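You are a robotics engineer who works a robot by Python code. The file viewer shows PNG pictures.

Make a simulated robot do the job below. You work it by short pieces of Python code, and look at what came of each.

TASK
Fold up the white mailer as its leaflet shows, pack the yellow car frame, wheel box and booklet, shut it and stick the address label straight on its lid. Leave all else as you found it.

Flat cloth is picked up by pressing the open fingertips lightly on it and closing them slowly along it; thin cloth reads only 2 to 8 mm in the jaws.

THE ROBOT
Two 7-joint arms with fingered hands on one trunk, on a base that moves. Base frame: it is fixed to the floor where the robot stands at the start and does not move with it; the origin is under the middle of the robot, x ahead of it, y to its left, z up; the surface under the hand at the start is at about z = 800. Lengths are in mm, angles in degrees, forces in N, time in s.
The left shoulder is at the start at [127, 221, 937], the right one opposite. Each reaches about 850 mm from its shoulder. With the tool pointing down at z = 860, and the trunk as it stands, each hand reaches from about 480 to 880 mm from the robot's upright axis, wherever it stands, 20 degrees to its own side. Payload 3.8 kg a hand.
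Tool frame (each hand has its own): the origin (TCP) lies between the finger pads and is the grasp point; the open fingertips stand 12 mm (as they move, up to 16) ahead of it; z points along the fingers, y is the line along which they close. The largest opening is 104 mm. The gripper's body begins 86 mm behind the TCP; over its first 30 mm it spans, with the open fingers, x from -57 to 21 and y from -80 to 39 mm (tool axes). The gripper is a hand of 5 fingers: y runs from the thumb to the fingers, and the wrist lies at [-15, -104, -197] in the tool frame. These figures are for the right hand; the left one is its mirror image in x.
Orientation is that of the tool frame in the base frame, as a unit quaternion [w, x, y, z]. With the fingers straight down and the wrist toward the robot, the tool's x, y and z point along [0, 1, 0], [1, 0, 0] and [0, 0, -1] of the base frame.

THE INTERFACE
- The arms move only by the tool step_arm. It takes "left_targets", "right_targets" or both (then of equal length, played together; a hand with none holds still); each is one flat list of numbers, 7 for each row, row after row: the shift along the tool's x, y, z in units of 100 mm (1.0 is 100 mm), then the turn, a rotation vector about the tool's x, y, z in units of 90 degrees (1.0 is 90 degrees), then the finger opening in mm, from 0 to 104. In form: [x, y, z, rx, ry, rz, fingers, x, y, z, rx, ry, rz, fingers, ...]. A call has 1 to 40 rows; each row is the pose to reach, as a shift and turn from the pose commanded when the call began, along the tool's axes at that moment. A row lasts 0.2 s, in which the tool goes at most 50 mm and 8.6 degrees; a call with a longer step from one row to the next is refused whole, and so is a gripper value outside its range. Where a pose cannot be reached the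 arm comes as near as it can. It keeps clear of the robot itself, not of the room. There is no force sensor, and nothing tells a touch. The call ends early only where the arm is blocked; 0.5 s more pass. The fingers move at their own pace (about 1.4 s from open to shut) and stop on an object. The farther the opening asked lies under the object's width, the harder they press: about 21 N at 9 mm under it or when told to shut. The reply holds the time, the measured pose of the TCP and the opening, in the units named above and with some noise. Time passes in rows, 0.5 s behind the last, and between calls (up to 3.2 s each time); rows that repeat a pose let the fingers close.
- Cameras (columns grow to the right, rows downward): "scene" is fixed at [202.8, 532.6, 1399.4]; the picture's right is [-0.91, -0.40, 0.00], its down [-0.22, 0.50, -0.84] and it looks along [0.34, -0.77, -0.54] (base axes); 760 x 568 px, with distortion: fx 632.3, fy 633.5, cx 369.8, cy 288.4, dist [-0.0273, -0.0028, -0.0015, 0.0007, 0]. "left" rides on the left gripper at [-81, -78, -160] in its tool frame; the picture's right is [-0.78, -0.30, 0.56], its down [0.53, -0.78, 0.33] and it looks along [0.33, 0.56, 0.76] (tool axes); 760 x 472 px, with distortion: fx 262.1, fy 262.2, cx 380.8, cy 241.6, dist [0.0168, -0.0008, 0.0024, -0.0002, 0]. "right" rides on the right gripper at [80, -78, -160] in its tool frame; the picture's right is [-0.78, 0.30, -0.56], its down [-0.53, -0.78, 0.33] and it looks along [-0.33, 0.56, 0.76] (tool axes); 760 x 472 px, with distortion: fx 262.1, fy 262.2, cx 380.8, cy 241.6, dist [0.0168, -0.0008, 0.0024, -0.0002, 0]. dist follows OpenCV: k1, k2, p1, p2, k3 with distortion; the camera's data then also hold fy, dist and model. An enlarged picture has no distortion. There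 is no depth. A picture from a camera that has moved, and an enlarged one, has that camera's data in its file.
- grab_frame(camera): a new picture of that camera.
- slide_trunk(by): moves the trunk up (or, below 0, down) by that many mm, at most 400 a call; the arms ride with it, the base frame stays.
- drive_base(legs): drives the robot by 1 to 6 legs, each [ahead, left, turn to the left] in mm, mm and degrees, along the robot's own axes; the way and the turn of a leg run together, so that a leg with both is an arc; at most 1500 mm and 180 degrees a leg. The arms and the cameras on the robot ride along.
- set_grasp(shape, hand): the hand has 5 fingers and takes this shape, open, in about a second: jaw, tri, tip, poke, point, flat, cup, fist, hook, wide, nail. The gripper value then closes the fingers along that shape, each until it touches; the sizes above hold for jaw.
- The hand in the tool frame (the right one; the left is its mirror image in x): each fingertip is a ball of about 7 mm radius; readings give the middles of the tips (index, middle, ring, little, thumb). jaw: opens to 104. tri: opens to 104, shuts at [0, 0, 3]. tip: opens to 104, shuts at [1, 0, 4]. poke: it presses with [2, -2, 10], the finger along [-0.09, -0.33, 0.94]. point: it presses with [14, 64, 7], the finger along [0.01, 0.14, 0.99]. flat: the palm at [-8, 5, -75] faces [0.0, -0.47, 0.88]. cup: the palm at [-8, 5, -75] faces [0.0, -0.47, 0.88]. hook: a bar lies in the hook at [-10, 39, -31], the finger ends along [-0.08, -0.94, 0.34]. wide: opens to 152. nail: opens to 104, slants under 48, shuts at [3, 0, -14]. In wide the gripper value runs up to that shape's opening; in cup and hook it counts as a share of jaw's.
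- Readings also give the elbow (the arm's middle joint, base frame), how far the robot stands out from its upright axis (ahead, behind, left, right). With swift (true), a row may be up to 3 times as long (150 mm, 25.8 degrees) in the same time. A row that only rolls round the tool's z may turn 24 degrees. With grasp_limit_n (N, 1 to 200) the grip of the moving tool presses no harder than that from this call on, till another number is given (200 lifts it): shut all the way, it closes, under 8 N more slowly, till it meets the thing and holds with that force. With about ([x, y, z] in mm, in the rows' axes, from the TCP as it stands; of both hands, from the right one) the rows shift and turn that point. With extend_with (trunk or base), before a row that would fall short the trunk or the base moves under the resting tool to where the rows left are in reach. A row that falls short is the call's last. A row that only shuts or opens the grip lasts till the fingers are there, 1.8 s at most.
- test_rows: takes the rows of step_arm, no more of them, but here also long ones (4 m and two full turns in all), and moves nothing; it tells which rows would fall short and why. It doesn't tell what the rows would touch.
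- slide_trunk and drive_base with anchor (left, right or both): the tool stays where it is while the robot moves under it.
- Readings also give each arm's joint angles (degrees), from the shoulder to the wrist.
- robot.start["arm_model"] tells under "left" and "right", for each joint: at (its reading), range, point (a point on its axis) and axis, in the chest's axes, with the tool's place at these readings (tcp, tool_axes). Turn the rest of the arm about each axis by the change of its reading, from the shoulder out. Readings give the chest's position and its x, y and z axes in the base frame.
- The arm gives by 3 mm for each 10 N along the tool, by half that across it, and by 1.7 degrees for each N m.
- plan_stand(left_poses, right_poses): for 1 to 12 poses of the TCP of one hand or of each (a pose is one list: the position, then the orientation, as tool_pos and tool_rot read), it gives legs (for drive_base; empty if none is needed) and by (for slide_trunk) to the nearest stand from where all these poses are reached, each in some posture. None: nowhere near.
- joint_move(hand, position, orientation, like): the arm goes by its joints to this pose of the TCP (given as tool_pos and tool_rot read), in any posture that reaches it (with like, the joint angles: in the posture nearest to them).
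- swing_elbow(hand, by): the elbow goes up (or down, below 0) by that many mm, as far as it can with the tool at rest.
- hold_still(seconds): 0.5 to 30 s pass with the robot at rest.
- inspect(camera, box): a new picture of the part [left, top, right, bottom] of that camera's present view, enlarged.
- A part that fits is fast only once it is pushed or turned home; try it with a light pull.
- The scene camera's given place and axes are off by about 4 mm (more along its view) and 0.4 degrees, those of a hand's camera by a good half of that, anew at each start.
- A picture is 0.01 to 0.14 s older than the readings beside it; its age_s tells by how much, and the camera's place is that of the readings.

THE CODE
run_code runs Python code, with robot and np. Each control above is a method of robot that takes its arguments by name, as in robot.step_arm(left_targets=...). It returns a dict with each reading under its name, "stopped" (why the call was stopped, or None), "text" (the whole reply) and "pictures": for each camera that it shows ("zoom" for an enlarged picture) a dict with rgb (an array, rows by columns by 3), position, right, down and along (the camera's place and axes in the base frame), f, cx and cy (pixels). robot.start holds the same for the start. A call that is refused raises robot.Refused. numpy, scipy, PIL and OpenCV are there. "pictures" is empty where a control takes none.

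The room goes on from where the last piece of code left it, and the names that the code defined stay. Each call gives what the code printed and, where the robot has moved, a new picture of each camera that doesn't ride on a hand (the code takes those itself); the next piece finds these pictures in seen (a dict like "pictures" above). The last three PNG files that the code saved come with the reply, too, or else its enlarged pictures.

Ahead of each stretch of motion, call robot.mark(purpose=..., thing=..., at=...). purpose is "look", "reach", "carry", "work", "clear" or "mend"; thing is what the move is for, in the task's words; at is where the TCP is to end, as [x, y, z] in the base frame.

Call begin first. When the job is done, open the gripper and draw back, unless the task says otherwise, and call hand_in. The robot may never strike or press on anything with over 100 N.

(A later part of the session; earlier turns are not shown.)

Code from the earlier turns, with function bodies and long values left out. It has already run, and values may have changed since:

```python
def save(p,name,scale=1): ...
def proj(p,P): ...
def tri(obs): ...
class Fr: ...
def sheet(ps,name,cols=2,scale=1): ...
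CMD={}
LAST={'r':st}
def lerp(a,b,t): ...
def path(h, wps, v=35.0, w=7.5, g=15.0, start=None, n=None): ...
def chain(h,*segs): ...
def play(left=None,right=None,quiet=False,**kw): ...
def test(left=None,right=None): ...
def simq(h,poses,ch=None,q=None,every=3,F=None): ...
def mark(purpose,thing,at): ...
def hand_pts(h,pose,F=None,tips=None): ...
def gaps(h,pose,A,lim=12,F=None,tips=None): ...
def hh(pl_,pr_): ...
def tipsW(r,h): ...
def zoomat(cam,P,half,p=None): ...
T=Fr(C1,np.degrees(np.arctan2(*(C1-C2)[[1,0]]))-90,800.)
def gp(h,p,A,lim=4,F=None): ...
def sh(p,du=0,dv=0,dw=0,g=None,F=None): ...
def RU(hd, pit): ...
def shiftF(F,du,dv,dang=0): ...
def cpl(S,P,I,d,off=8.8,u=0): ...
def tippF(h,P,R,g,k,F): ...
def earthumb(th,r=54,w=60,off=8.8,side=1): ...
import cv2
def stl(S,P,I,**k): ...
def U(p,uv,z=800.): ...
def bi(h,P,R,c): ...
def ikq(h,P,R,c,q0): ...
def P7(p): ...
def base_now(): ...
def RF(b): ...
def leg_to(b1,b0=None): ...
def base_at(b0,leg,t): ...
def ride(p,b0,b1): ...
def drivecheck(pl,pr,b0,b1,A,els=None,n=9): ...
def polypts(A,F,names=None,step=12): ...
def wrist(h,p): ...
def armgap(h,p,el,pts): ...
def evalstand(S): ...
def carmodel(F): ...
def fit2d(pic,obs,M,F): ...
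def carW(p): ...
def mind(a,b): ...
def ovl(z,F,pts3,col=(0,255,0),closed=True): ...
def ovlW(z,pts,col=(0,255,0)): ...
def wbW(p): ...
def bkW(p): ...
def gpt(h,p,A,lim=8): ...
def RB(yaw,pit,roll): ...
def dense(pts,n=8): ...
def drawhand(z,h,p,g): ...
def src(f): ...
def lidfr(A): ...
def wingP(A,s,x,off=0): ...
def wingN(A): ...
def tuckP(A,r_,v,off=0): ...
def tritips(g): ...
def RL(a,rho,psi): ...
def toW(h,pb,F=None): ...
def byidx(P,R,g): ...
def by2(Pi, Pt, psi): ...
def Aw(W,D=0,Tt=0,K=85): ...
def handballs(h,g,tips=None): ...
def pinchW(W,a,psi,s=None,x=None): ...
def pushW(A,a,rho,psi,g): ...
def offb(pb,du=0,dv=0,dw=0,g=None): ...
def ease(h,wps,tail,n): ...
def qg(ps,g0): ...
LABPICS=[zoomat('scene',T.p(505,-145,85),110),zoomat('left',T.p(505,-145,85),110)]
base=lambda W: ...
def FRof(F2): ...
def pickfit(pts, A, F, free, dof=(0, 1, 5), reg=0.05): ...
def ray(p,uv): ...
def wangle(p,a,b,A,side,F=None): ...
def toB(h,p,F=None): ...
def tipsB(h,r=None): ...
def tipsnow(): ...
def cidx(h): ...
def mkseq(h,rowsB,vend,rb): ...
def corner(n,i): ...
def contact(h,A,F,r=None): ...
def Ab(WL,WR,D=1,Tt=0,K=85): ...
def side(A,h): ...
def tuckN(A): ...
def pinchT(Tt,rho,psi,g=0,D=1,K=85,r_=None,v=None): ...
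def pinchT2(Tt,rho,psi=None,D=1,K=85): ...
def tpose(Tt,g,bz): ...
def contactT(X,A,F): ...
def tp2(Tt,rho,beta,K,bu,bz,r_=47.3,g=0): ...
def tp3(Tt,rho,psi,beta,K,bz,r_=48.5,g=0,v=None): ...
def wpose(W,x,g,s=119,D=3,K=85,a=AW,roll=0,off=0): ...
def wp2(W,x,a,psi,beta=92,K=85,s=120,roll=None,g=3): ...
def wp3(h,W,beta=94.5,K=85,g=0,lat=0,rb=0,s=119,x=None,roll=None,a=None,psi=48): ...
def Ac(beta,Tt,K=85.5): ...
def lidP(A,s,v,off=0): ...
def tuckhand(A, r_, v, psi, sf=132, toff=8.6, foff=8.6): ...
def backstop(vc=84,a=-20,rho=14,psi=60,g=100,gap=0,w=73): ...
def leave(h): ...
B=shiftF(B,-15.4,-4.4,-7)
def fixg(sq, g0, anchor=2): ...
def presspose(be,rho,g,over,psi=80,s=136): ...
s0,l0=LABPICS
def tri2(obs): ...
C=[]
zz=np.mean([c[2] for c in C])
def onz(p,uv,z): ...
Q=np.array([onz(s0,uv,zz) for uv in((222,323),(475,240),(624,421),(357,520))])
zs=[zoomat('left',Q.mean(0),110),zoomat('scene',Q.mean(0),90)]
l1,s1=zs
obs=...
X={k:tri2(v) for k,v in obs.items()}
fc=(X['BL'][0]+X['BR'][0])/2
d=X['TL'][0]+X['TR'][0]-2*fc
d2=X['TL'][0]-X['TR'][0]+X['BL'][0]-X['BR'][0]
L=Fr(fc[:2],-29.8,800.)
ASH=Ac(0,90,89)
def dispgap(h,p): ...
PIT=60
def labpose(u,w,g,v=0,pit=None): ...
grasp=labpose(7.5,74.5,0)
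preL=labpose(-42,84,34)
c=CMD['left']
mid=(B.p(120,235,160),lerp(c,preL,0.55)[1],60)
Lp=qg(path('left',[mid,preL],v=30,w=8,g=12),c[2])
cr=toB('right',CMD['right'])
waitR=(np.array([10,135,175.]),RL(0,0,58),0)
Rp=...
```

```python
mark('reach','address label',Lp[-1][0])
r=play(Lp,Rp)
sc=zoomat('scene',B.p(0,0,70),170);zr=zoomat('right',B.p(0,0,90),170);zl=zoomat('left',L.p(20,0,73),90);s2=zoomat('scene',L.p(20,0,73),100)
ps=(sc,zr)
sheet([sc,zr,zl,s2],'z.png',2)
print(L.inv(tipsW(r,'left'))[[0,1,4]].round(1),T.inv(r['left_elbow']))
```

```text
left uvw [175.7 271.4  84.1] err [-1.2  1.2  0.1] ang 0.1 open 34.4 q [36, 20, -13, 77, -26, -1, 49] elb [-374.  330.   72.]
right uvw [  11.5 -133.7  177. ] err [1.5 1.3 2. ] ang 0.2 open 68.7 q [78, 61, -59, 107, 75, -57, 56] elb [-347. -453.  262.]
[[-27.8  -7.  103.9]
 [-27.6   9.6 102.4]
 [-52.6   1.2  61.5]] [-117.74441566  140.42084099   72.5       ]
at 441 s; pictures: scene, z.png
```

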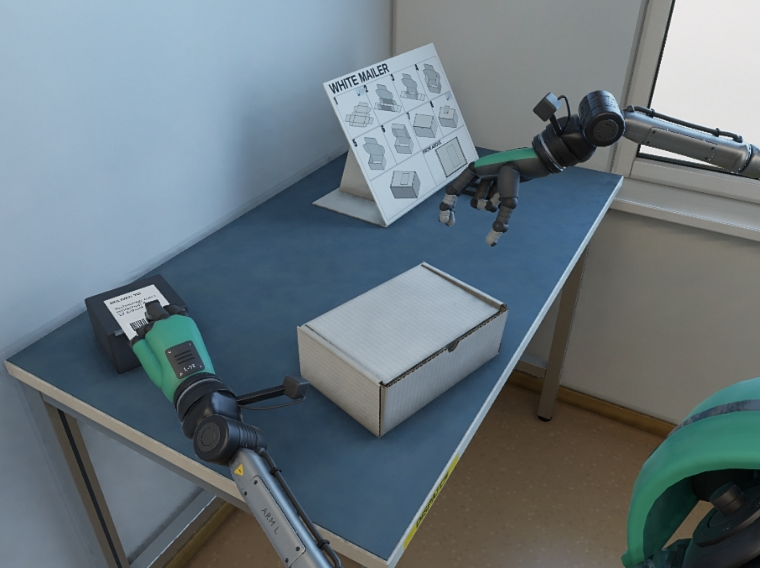

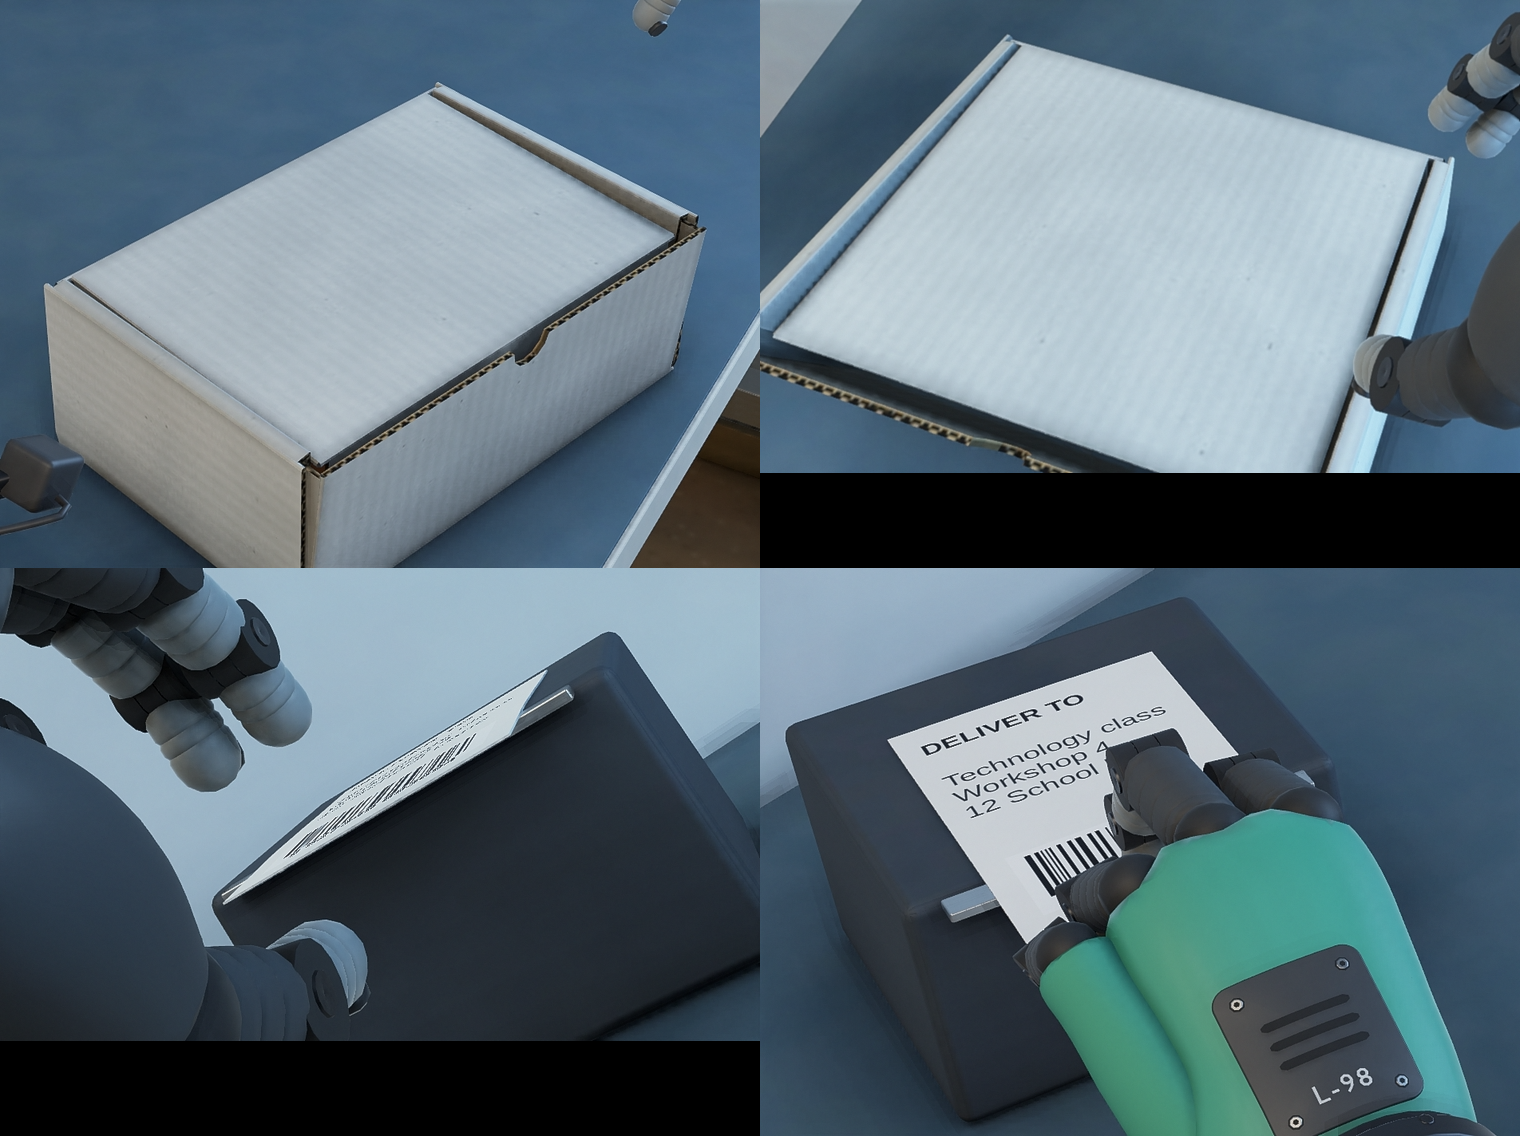

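```python
obs={'lid BL':[(sc,(75,279)),(zr,(260,44))],'lid BR':[(sc,(430,93)),(zr,(668,160))],'lid FL':[(sc,(322,456)),(zr,(14,337))],'wall BL':[(sc,(45,286)),(zr,(243,38))],'wall BR':[(sc,(437,84)),(zr,(693,158))],'notchL':[(sc,(512,353)),(zr,(213,441))],'notchR':[(sc,(551,327)),(zr,(270,459))]}
for k,v in obs.items():
    X_,e=tri2(v);print(k,B.inv(X_).round(1),e)
for k,uv,z in(('lid FR',(675,233),888),('F top L',(322,476),890),('F top R',(706,229),890),('F bot R',(672,371),801)): print(k,B.inv(onz(sc,uv,z)).round(1))
for k,v in {'BR':[(s0,(624,421)),(l1,(617,333)),(zl,(517,165))],'BL':[(s0,(357,520)),(s1,(307,466)),(zl,(224,337))],'barR':[(s0,(629,367)),(l1,(615,249)),(zl,(571,124))]}.items():
    X_,e=tri2(v);print(k,L.inv(X_).round(1),e)
# the left camera's own check: where it sees the fingertips
tp=tipsW(LAST['r'],'left');print([np.ravel(proj(zl,tp[i])).round() for i in(0,1,4)],[np.ravel(proj(zl,L.p(0,v,72.7))).round() for v in(-38,38)])
```

```text
lid BL [ 73.4 116.5  91.3] [1.8, 1.8]
lid BR [  79.6 -109.7   90.5] [0.2, 0.2]
lid FL [-80.  110.6  86.3] [0.0, 0.0]
wall BL [ 75.9 129.4  90.8] [0.1, 0.1]
wall BR [  85.8 -120.9   88.7] [0.3, 0.3]
notchL [-87.3  10.9  88.9] [0.2, 0.2]
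notchR [-86.5 -13.   89.9] [0.8, 0.8]
lid FR [ -76.7 -108.4   88. ]
F top L [-91.3 121.1  90. ]
F top R [ -85.6 -118.9   90. ]
F bot R [ -76.5 -121.7    1. ]
BR [ -0.6 -38.6  73.3] [0.9, 0.5, 1.3]
BL [-0.9 38.4 73.4] [0.3, 0.3, 0.4]
barR [ 23.7 -50.2  72.9] [0.9, 0.5, 0.6]
[array([271., 143.]), array([210., 192.]), array([320., 398.])] [array([512., 173.]), array([228., 339.])]
at 441 s; pictures: none, as the robot has not moved
```

```python
B=shiftF(B,-0.8,1.8,1.4)
Lg=[labpose(-26,79,34),labpose(-10,76,30),labpose(3,75.3,26),labpose(10,75,20),labpose(12,75,14),labpose(12,75.5,0)]
print([dispgap('left',p) for p in Lg]);simq('left',Lg,every=2,F=T)
t=test(Lg)
if t.startswith('every'):
    mark('reach','address label',Lg[-1][0])
    r=play(Lg[:-1],grasp_limit_n=12,quiet=True)
    r=play([(Lg[-2][0],Lg[-2][1],0)])
    zl=zoomat('left',L.p(25,0,75),60);s2=zoomat('scene',L.p(35,0,73),90);zr=zoomat('right',L.p(25,0,75),100)
    sheet([zl,s2,zr],'z.png',2)
    print(L.inv(tipsW(r,'left'))[[0,1,4]].round(1))
```

```text
[(34.9, 'f1'), (20.5, 'f1'), (11.8, 'f1'), (7.6, 'f1'), (5.0, 'f1'), (0.8, 'f1')]
0 [39, 18, -12, 70, -27, 1, 48] 0.0 0.0 [-105.  122.   79.]
2 [46, 13, -11, 59, -28, 6, 46] 0.0 0.0 [-84.  95.  95.]
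4 [48, 12, -10, 55, -29, 7, 45] 0.0 0.0 [-77.  87. 102.]
5 [48, 12, -10, 56, -29, 7, 45] 0.0 0.0 [-77.  87. 102.]
every row is in reach
left fingertips at the last pose, as now bent (base frame): [[775.0, -10.0, 896.0], [783.0, 5.0, 896.0], [733.0, 52.0, 898.0], [733.0, 65.0, 901.0], [757.0, 10.0, 854.0]]
left uvw [234.9 259.6  79.5] err [-3.   1.7  4.5] ang 0.3 open 0.0 q [48, 13, -10, 56, -28, 7, 45] elb [-313.  296.  101.]
right uvw [   8.9 -135.8  176.8] err [1.5 1.2 1.8] ang 0.2 open 68.7 q [78, 61, -59, 107, 75, -57, 56] elb [-357. -446.  262.]
[[17.  -8.  83.3]
 [15.5 11.2 83.7]
 [ 8.4  1.8 72. ]]
at 444 s; pictures: scene, z.png
```

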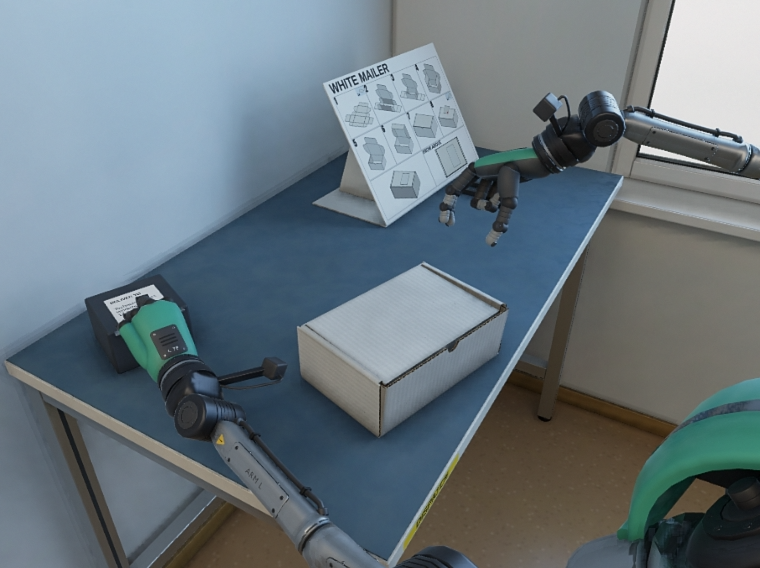

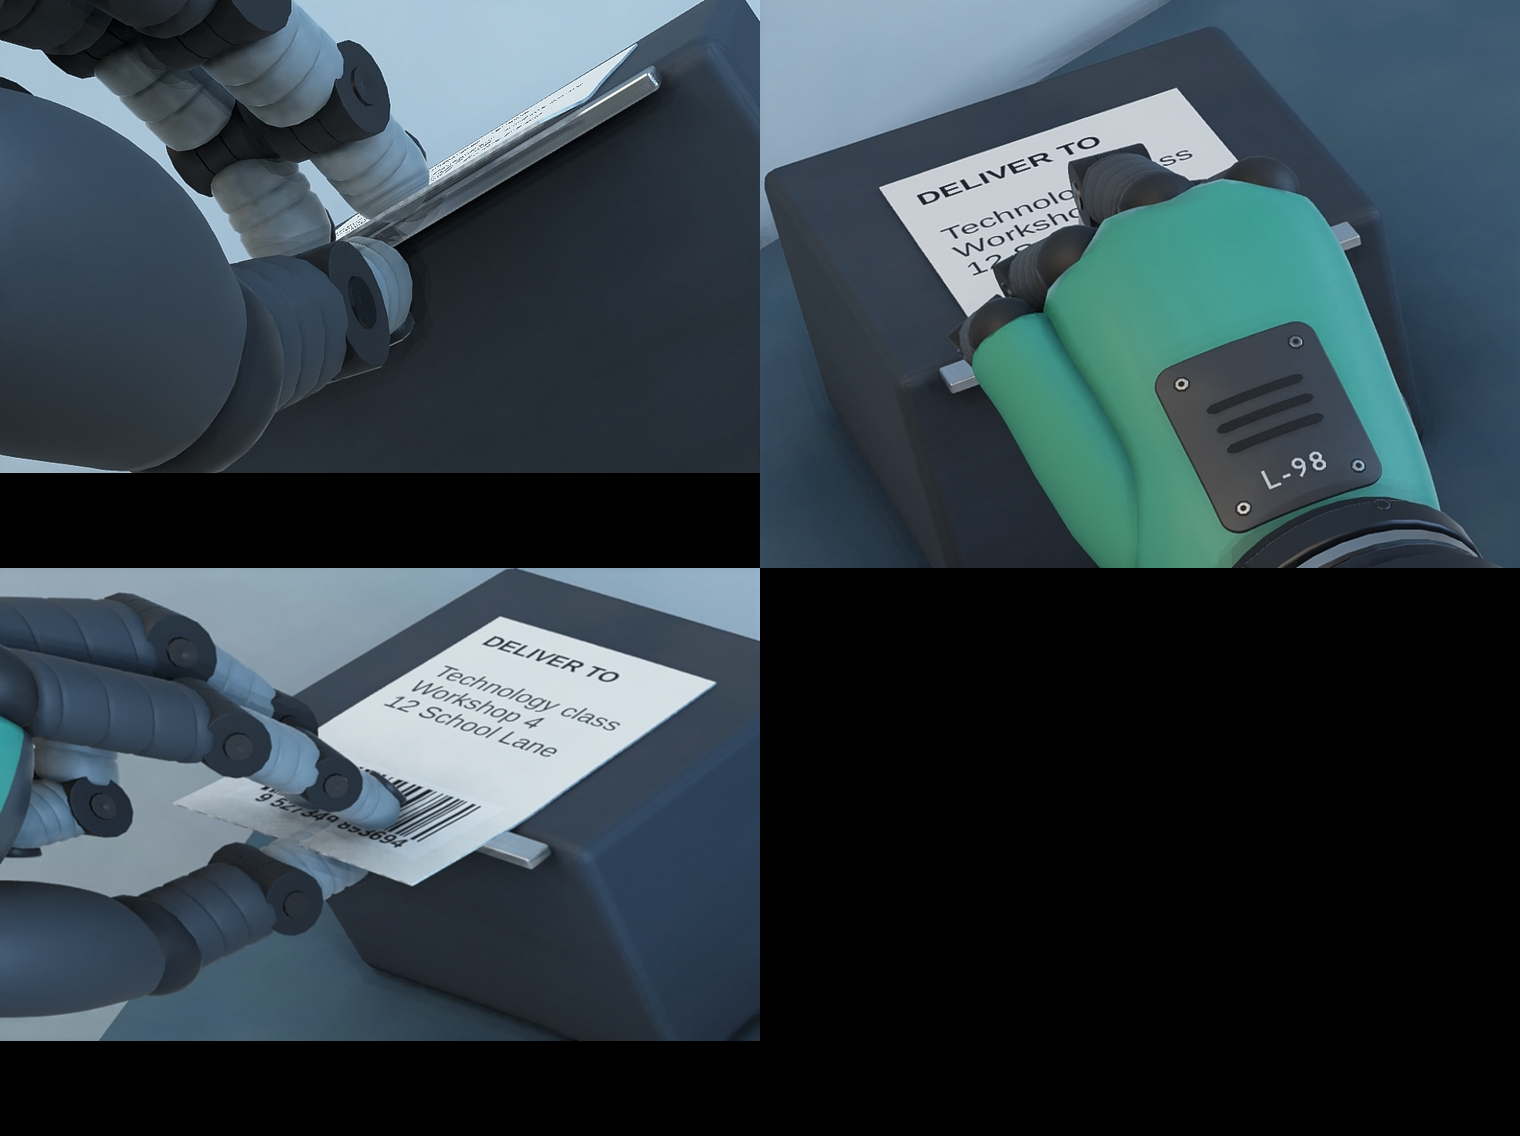

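```python
c0=L.inv(CMD['left'][0]);print(c0)
Lg=[labpose(c0[0]+du,c0[2]+dw,0) for du,dw in((2,6),(5.5,16),(10,29),(15,43),(20.5,57))]
mark('work','address label: peel it off the dispenser',Lg[-1][0])
r=play(Lg)
zl=zoomat('left',L.p(70,0,105),80);s2=zoomat('scene',L.p(55,0,90),110);zr=zoomat('right',L.p(55,0,100),100)
sheet([zl,s2,zr],'z.png',2)
print(L.inv(tipsW(r,'left'))[[0,1,4]].round(1))
```

```text
[ 1.20000000e+01 -6.07678867e-15  7.50000000e+01]
left uvw [255.7 256.7 132.3] err [-2.6  1.1  0.3] ang 0.2 open 0.0 q [55, 18, -19, 57, -24, 0, 50] elb [-292.  320.  130.]
right uvw [   9.2 -135.9  176.7] err [1.7 1.1 1.7] ang 0.2 open 68.7 q [78, 61, -59, 107, 75, -57, 56] elb [-357. -446.  262.]
[[ 35.9  -7.9 134. ]
 [ 35.7   8.5 135.3]
 [ 29.1   0.6 125.3]]
at 445 s; pictures: scene, z.png
```

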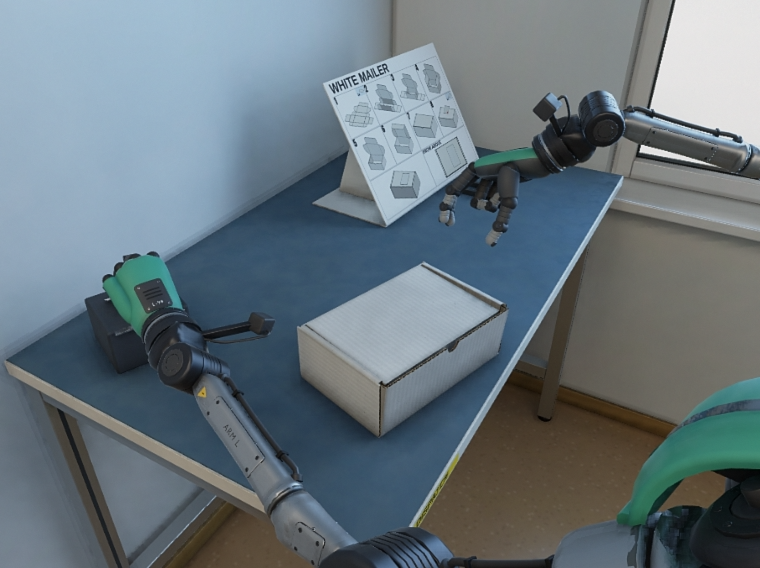

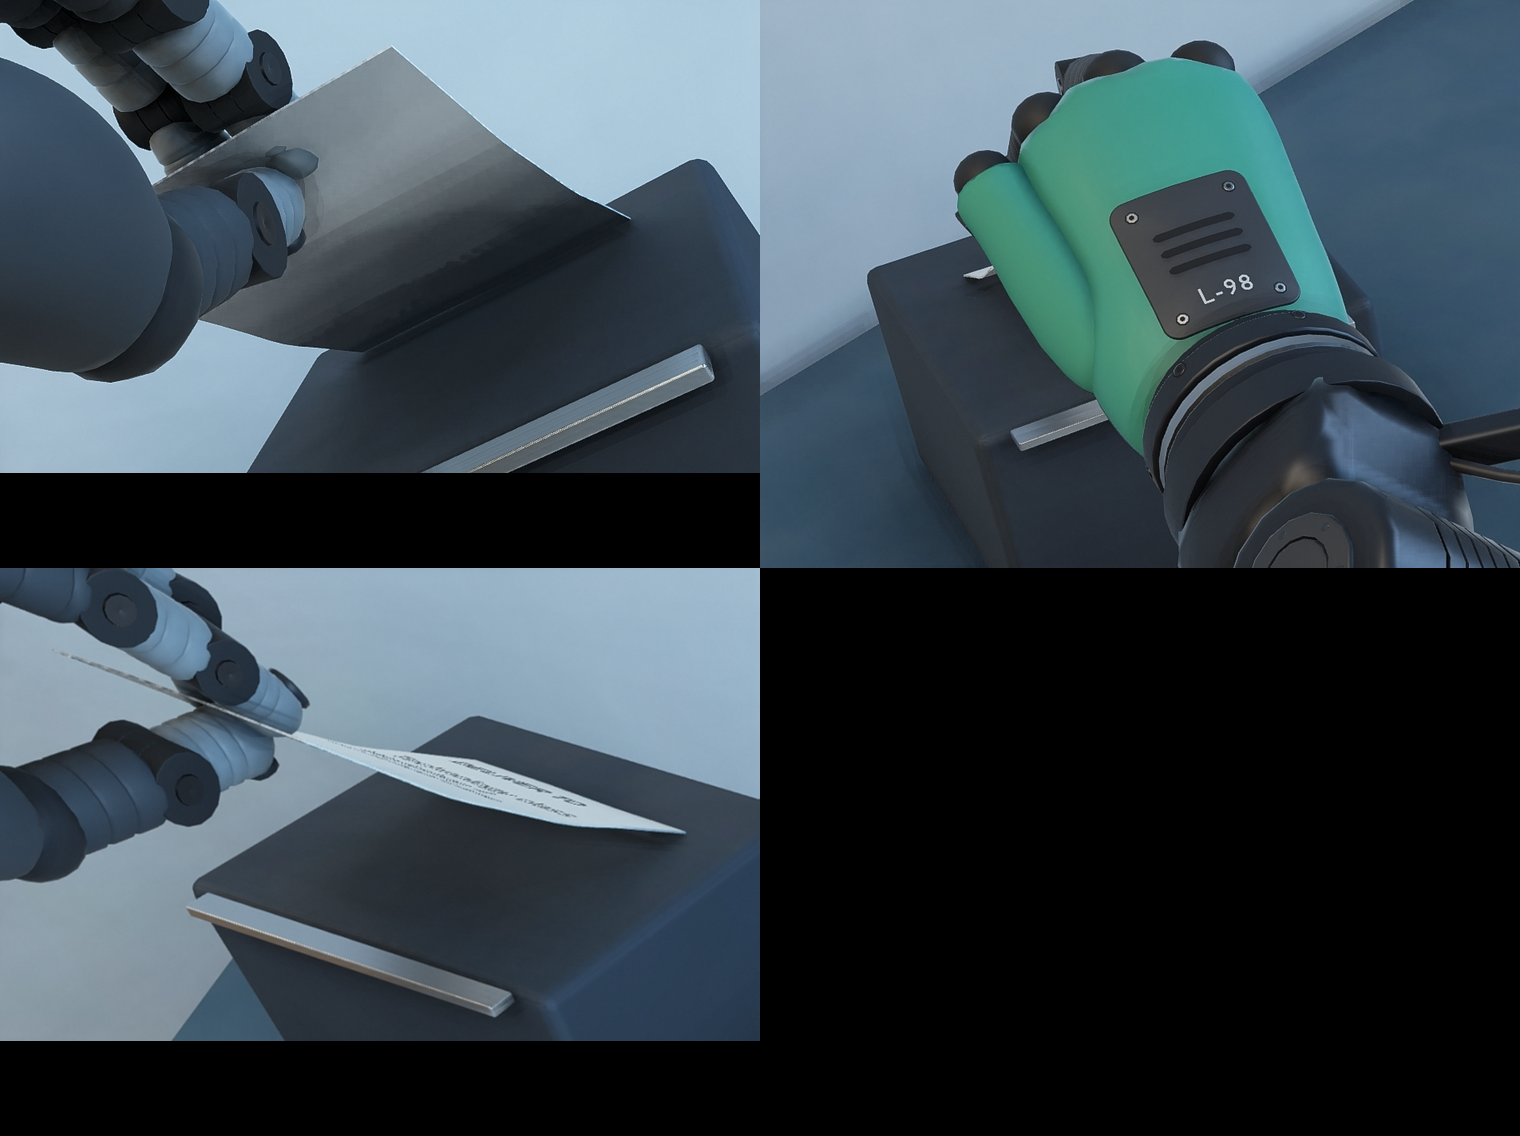

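```python
c0=L.inv(CMD['left'][0])
hover=(B.p(-22,-19,192),B.ori(0,60),0)
Lg=[labpose(c0[0]+3,c0[2]+14,0),labpose(c0[0]+3,c0[2]+34,0)]
Lg+=path('left',[labpose(c0[0]-22,c0[2]+68,0,v=-16),(B.p(40,75,205),B.ori(-1.5,60),0),hover],v=32,start=Lg[-1])
print(min(hh(p,CMD['right'])[0] for p in Lg),len(Lg));simq('left',Lg,every=3,F=T)
t=test(Lg)
if t.startswith('every'):
    mark('carry','address label',hover[0])
    r=play(Lg)
    zl=zoomat('left',B.p(15,-19,160),85);s2=zoomat('scene',B.p(15,-19,150),120);zr=zoomat('right',B.p(15,-19,155),100)
    sheet([zl,s2,zr],'z.png',2)
    print(B.inv(tipsW(r,'left'))[[0,1,4]].round(1))
```

```text
95 15
0 [57, 18, -22, 57, -23, -1, 51] 0.0 0.0 [-47. 103. 137.]
3 [53, 27, -29, 78, -16, -17, 53] 0.0 0.0 [-55. 147. 135.]
6 [42, 24, -27, 99, -24, -32, 53] 0.0 0.0 [-93. 145.  94.]
9 [34, 18, -32, 113, -34, -45, 52] 0.0 0.0 [-129.  125.   63.]
12 [29, 10, -41, 119, -48, -55, 52] 0.0 0.0 [-164.   86.   43.]
14 [28, 3, -49, 117, -59, -60, 54] 0.0 0.0 [-184.   54.   38.]
every row is in reach
left fingertips at the last pose, as now bent (base frame): [[418.0, -157.0, 995.0], [426.0, -142.0, 995.0], [372.0, -100.0, 1020.0], [373.0, -87.0, 1023.0], [416.0, -146.0, 987.0]]
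left uvw [-23.7 -20.2 194. ] err [-1.7 -1.2  2. ] ang 0.4 open 0.0 q [37, 10, -56, 117, -54, -68, 60] elb [-366.  267.   56.]
right uvw [   9.2 -135.6  176.9] err [1.7 1.4 1.9] ang 0.2 open 68.7 q [80, 61, -61, 107, 76, -56, 57] elb [-354. -444.  268.]
[[-19.3 -29.7 193.9]
 [-19.3 -10.8 196. ]
 [-25.4 -19.9 186.4]]
at 449 s; pictures: scene, z.png
```

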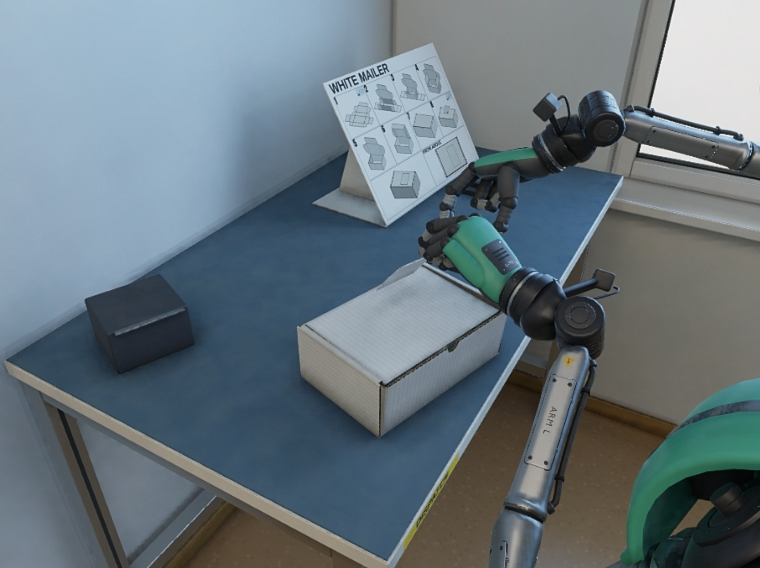

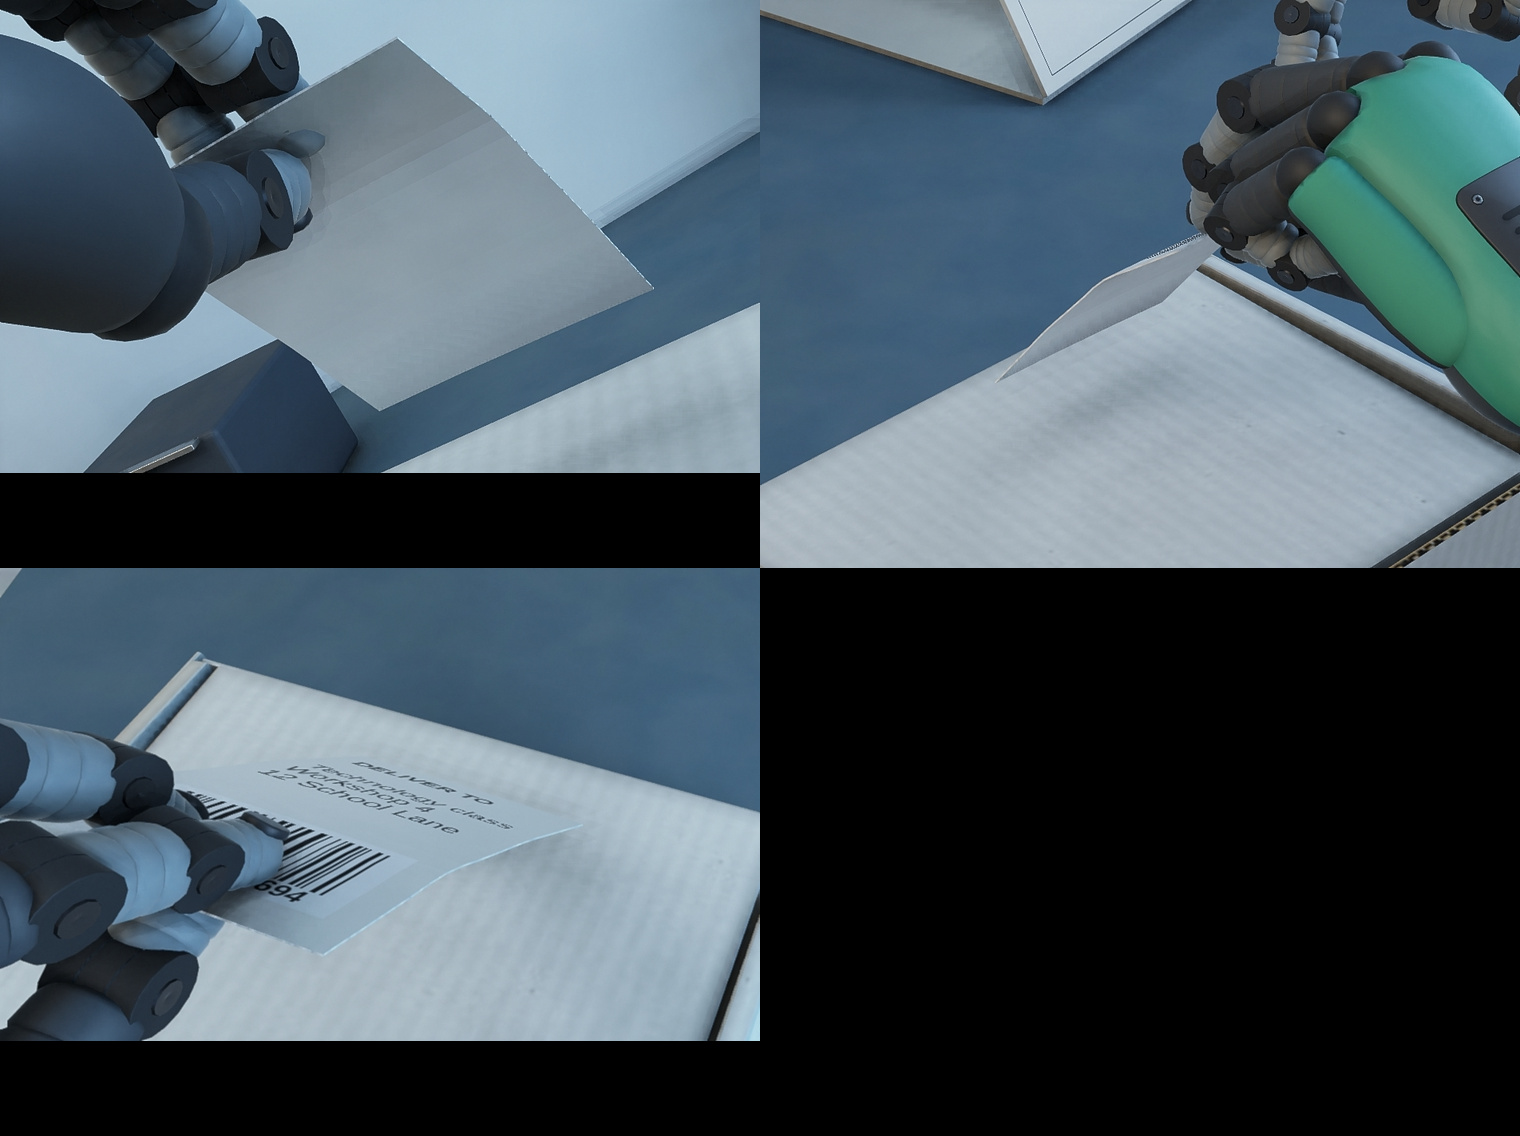

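```python
ob={'FL':[(zl,(379,411)),(s2,(238,382))],'FR':[(zl,(653,289)),(s2,(402,303)),(zr,(583,257))],'NR':[(zl,(398,38)),(zr,(325,387))]}
LC={}
for k,v in ob.items():
    X_,e=tri2(v);LC[k]=B.inv(X_);print(k,LC[k].round(1),e)
print('far edge yaw',np.degrees(np.arctan2(-(LC['FL']-LC['FR'])[0],(LC['FL']-LC['FR'])[1])),'len',np.linalg.norm(LC['FL']-LC['FR']),'side yaw',np.degrees(np.arctan2((LC['FR']-LC['NR'])[1],(LC['FR']-LC['NR'])[0])),np.linalg.norm(LC['FR']-LC['NR']))
# lid corners again, and the leaflet's plan view
print(B.inv(tri2([(zr,(217,97)),(sc,(75,279))])[0]))
lf=robot.inspect(camera='scene',box=[428,133,472,175])['pictures']['zoom'];save(lf,'leaf.png')
```

```text
FL [ 42.8  16.8 116.7] [0.6, 0.6]
FR [ 43.3 -58.1 115.5] [0.8, 1.8, 1.8]
NR [-34.3 -57.7 198.3] [1.3, 1.3]
far edge yaw 0.40472968598005316 len 74.95804401532322 side yaw -0.32168311918888964 113.53231335158326
[ 77.31842554 112.60954838  90.87554341]
at 449 s; pictures: leaf.png
```

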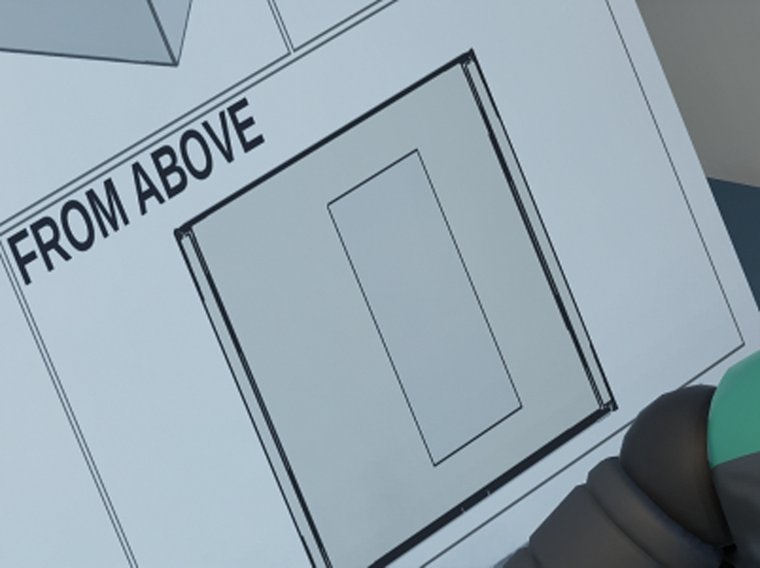

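```python
Hm=cv2.getPerspectiveTransform(np.float32([(402,273.5),(501.5,213),(550.5,333.5),(454.5,399)]),np.float32([(81,126),(81,-126),(-81,-126),(-81,126)]))
q=cv2.perspectiveTransform(np.float32([[(453.5,263.5),(484,246),(519,334),(489,352)]]),Hm)[0];print(q.round(1),q.mean(0).round(1))
```

```text
[[ 58.8  16.3]
 [ 57.4 -60.9]
 [-59.  -58.7]
 [-56.7  18.5]] [  0.1 -21.2]
at 449 s; pictures: none, as the robot has not moved
```

```python
def lay(h,du=0,g=0,v=-19.3):
    u=np.interp(h,[18,30,45,60,75,85,100],[-38,-36.3,-31.5,-22.5,-8.5,-9.5,-16])
    return (B.p(u-1.3+1.2+du,v,89.5+h+3.3-1.5),B.ori(0,60),g)
Lg=[lay(h) for h in(92,83,76,68,59,50,41,32,25,20)]
print([B.inv(p[0]).round(1).tolist() for p in Lg])
def rpress(u,v,dz,psi=74,rho=0,g=0,a=0):
    R=RL(a,rho,psi);t=tritips(g)@R.T;t[:2]-=R[:,1]*2;t[2]+=R[:,1]*2
    lid=np.interp(u,[-78,78],[87,90.9]);low=t[:,2].min()
    return toW('right',(np.array([u,-v,lid+7+dz-low])-np.r_[t.mean(0)[:2],0],R,g))
pre=rpress(48,-26,45)
Rg=path('right',[pre],n=8,start=(CMD['right'][0],CMD['right'][1],0));Rg=[(p[0],p[1],0) for p in Rg]
print([hh(a,b)[0] for a,b in zip(Lg,Rg+[Rg[-1]]*2)],hh(Lg[-1],rpress(46,-20,0)),gp('left',Lg[-1],ASH,12))
simq('left',Lg,every=9,F=T);simq('right',Rg+[rpress(46,-20,0)],every=8)
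```

```text
[[-12.6, -19.3, 183.3], [-9.4, -19.3, 174.3], [-8.7, -19.3, 167.3], [-15.1, -19.3, 159.3], [-23.2, -19.3, 150.3], [-28.6, -19.3, 141.3], [-32.9, -19.3, 132.3], [-35.8, -19.3, 123.3], [-37.1, -19.3, 116.3], [-37.8, -19.3, 111.3]]
[75, 62, 51, 44, 40, 41, 46, 48, 51, 53] (38, np.str_('f0'), np.str_('th')) {'th-F': 10, 'th-D': 4, 'th-T': 9}
0 [37, 10, -56, 114, -54, -67, 62] 0.0 0.0 [-137.   74.   58.]
9 [31, 14, -61, 111, -64, -66, 73] 0.0 0.0 [-163.  101.   44.]
0 [81, 58, -62, 106, 73, -58, 58] 0.0 0.0 [-344. -436.  265.]
8 [85, 35, -74, 94, 53, -66, 65] 0.0 0.0 [-265. -345.  251.]
at 449 s; pictures: none, as the robot has not moved
```

```python
t=test(Lg,Rg)
if t.startswith('every'):
    mark('carry','address label: lay it on the lid',Lg[-1][0])
    r=play(Lg,Rg,grasp_limit_n=12)
    zl=zoomat('left',B.p(10,-19,98),75);s2=zoomat('scene',B.p(5,-19,100),100);zr=zoomat('right',B.p(5,-19,95),95)
    tgt=np.array([[57.5,18,91],[57.5,-58,91],[-57.5,-58,88],[-57.5,18,88]])
    def ov(p,P=tgt,F=None):
        im=p['rgb'].copy();uv=proj(p,(F or B).p(P));cv2.polylines(im,[(uv*16).astype(np.int32)],True,(255,0,0),1,cv2.LINE_AA,4);return dict(p,rgb=im)
    sheet([ov(zl),ov(s2),ov(zr)],'z.png',2)
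    for h in('left','right'): print(B.inv(tipsW(r,h))[[0,1,4]].round(1).tolist())
```

```text
every row is in reach
left fingertips at the last pose, as now bent (base frame): [[403.0, -151.0, 913.0], [411.0, -134.0, 914.0], [358.0, -94.0, 942.0], [359.0, -82.0, 943.0], [402.0, -141.0, 905.0]]
right fingertips at the last pose, as now bent (base frame): [[519.0, -189.0, 949.0], [513.0, -204.0, 944.0], [456.0, -215.0, 996.0], [450.0, -227.0, 1000.0], [439.0, -164.0, 947.0]]
left uvw [-37.5 -19.  111.8] err [0.3 0.3 0.5] ang 0.3 open 0.0 q [30, 14, -60, 112, -65, -66, 74] elb [-397.  286.   42.]
right uvw [ 47.5 -25.3 149.7] err [0.8 1.7 0.8] ang 0.3 open 0.1 q [88, 35, -70, 94, 57, -70, 63] elb [-260. -347.  264.]
[[-33.1, -28.5, 111.7], [-33.1, -9.6, 113.9], [-39.2, -18.8, 104.2]]
[[54.8, -15.5, 147.6], [50.2, -32.6, 142.6], [35.9, -24.3, 147.2]]
at 451 s; pictures: scene, z.png
```

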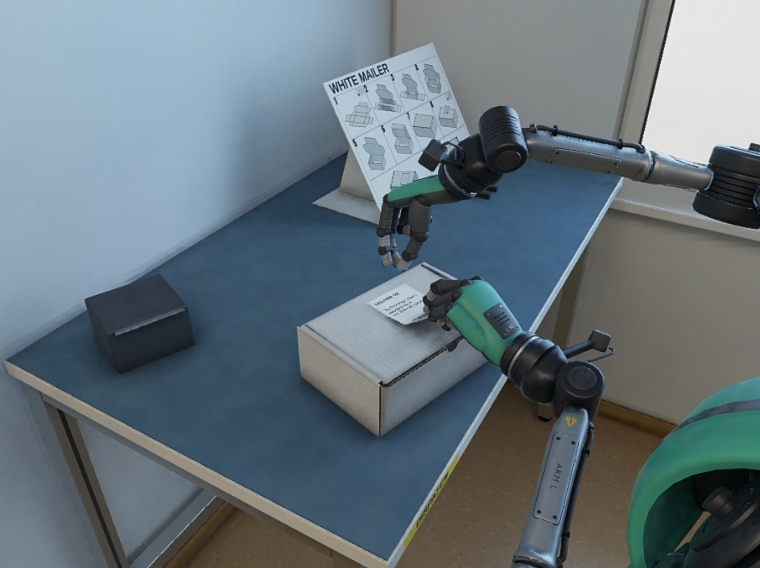

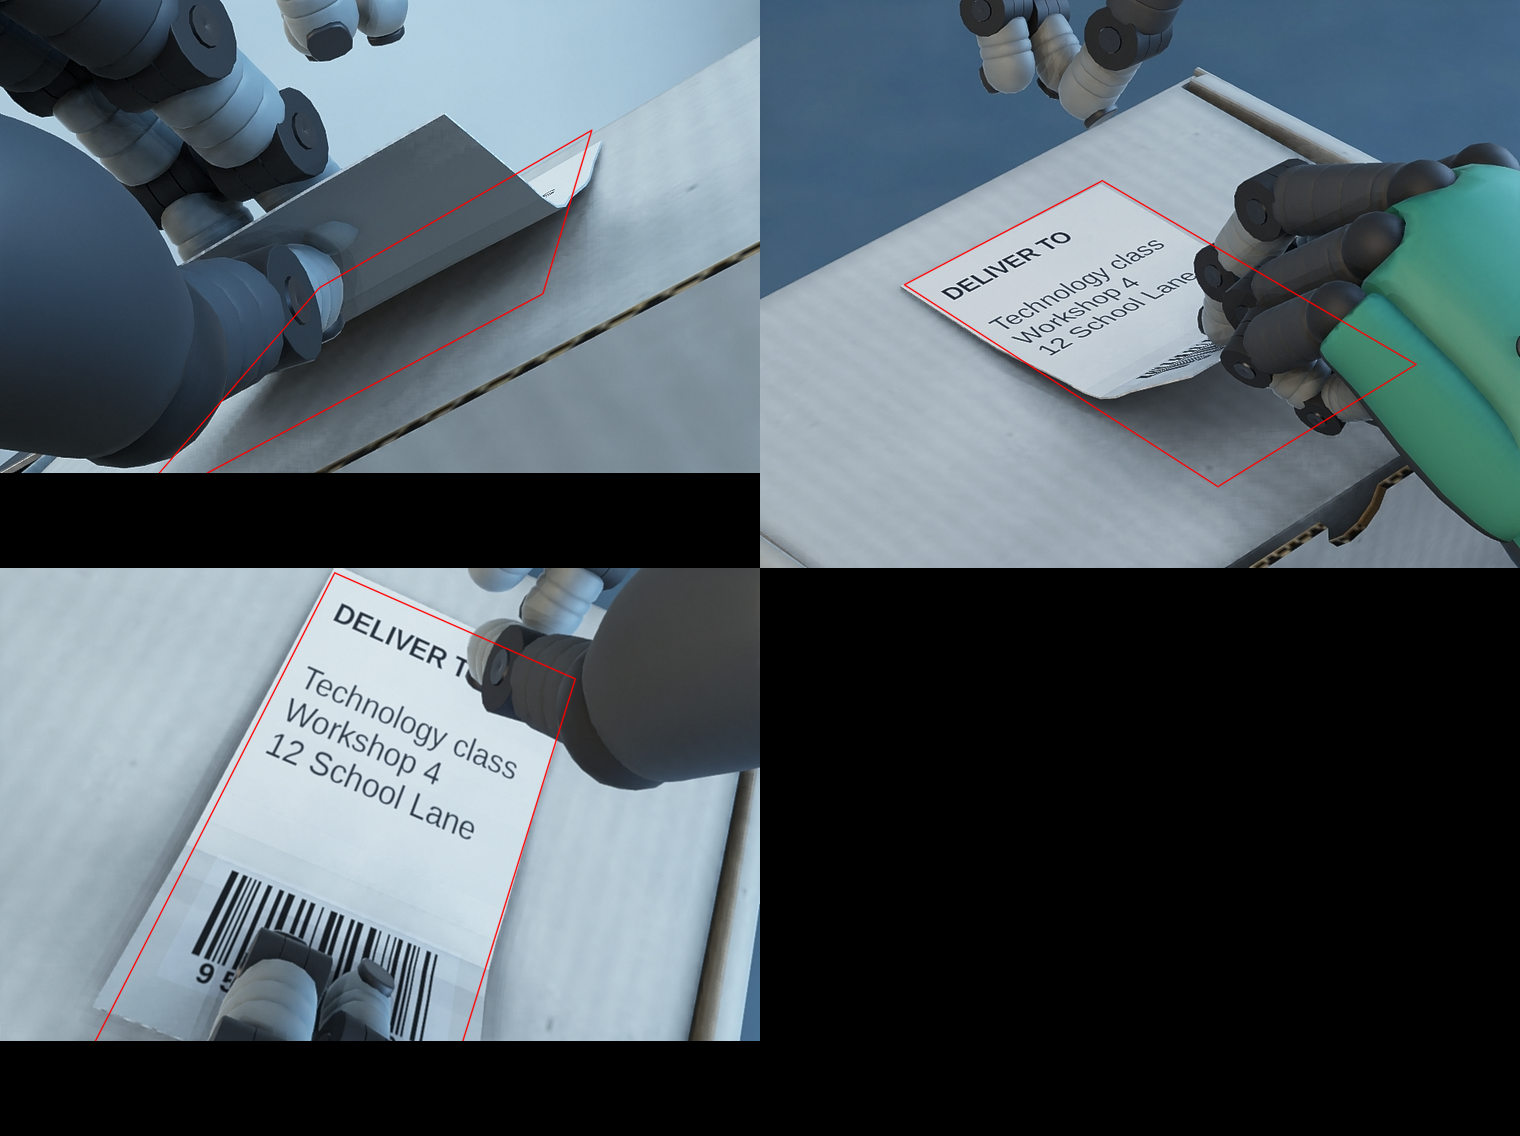

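```python
def rp(u,dz,v=-20.5,psi=86):
    R=RL(0,0,psi);lid=np.interp(u,[-78,78],[87,90.9])
    return toW('right',(np.array([u,-v,lid+7+4.3+dz-1]),R,0))
R1=path('right',[rp(44,14),rp(43,3)],v=20,w=6)+[rp(43,-1.5),rp(43,-4.5)]
print([B.inv(p[0]).round(1).tolist() for p in R1],[hh(CMD['left'],p)[0] for p in R1])
c=CMD['left']
L1=[(c[0],c[1],14)]*4+[sh(c,-10,0,1.5,14),sh(c,-26,0,3,14),sh(c,-46,-3,2,14),sh(c,-68,-7,-10,14),sh(c,-78,-10,-32,14),sh(c,-75,-11,-44,14),sh(c,-70,-11,-45,14)]
AF={**ASH,'F':84.5,'D':180-89+1.3}
print([(B.inv(p[0]).round().tolist(),gaps('left',p,AF,9)) for p in L1[3:]],hh(L1[-1],rp(-47,-3)))
simq('left',L1,every=10,F=T);simq('right',R1+[rp(-47,-3)],every=5)
t=test(L1,R1)
if t.startswith('every'):
    mark('work','address label: press its far end',R1[-1][0])
    r=play(None,R1)
    print(B.inv(tipsW(r,'right'))[[0,1,4]].round(1).tolist())
    mark('clear','address label',L1[-1][0])
    r=play(L1)
    zl=zoomat('left',B.p(-30,-19,90),90);s2=zoomat('scene',B.p(-10,-19,90),110);zr=zoomat('right',B.p(-5,-19,90),95)
    sheet([ov(zl),ov(s2),ov(zr)],'z.png',2)
    for h in('left','right'): print(B.inv(tipsW(r,h))[[0,1,4]].round(1).tolist())
```

```text
[[45.5, -24.2, 134.2], [44.4, -21.5, 119.5], [43.0, -20.5, 103.3], [43.0, -20.5, 98.8], [43.0, -20.5, 95.8]] [46, 40, 34, 33, 32]
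[([-38.0, -19.0, 111.0], {'th-F': 6, 'th-D': 0, 'th-T': 9}), ([-48.0, -19.0, 113.0], {'th-F': 8, 'th-D': 2, 'th-T': 8}), ([-64.0, -19.0, 114.0], {'th-F': 6, 'th-D': 4, 'th-T': 5}), ([-84.0, -22.0, 113.0], {'th-F': 0}), ([-106.0, -26.0, 101.0], {}), ([-116.0, -29.0, 79.0], {'f1-F': 8, 'f0-F': 8}), ([-113.0, -30.0, 67.0], {'f1-F': 6, 'f0-F': 6}), ([-108.0, -30.0, 66.0], {'f1-F': 1, 'f0-F': 2})] (21, np.str_('f1'), np.str_('th'))
0 [30, 14, -60, 111, -65, -66, 73] 0.0 0.0 [-164.  101.   44.]
10 [23, 16, -69, 113, -76, -72, 79] 0.0 0.0 [-198.  120.   32.]
0 [88, 33, -73, 93, 54, -73, 63] 0.0 0.0 [-255. -334.  267.]
5 [86, 37, -78, 113, 46, -83, 75] 0.0 0.0 [-269. -355.  255.]
every row is in reach
left fingertips at the last pose, as now bent (base frame): [[335.0, -134.0, 868.0], [342.0, -116.0, 869.0], [289.0, -77.0, 896.0], [290.0, -65.0, 898.0], [333.0, -123.0, 860.0]]
right fingertips at the last pose, as now bent (base frame): [[487.0, -168.0, 893.0], [476.0, -183.0, 892.0], [459.0, -198.0, 950.0], [453.0, -209.0, 957.0], [467.0, -170.0, 894.0]]
left uvw [-37.7 -18.9 112.1] err [0.1 0.4 0.8] ang 0.4 open 0.0 q [31, 14, -61, 112, -65, -67, 74] elb [-396.  285.   46.]
right uvw [ 43.6 -21.2 101.9] err [ 0.6 -0.7  6.1] ang 0.5 open 0.1 q [89, 29, -78, 92, 49, -75, 64] elb [-247. -318.  261.]
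[[45.8, -12.9, 99.5], [45.9, -29.8, 98.6], [38.5, -21.2, 100.4]]
left uvw [-115.5  -28.6   84.5] err [-7.7  1.7 18.2] ang 1.6 open 12.5 q [23, 16, -69, 115, -76, -72, 78] elb [-434.  295.   31.]
right uvw [ 40.5 -18.9 102.2] err [-2.5  1.6  6.4] ang 0.6 open 0.1 q [89, 29, -78, 92, 49, -75, 64] elb [-246. -321.  262.]
[[-104.8, -37.5, 96.4], [-104.1, -20.1, 96.1], [-116.7, -27.9, 96.5]]
[[42.7, -10.8, 99.5], [42.9, -27.5, 98.9], [37.2, -18.6, 99.9]]
at 456 s; pictures: scene, z.png
```

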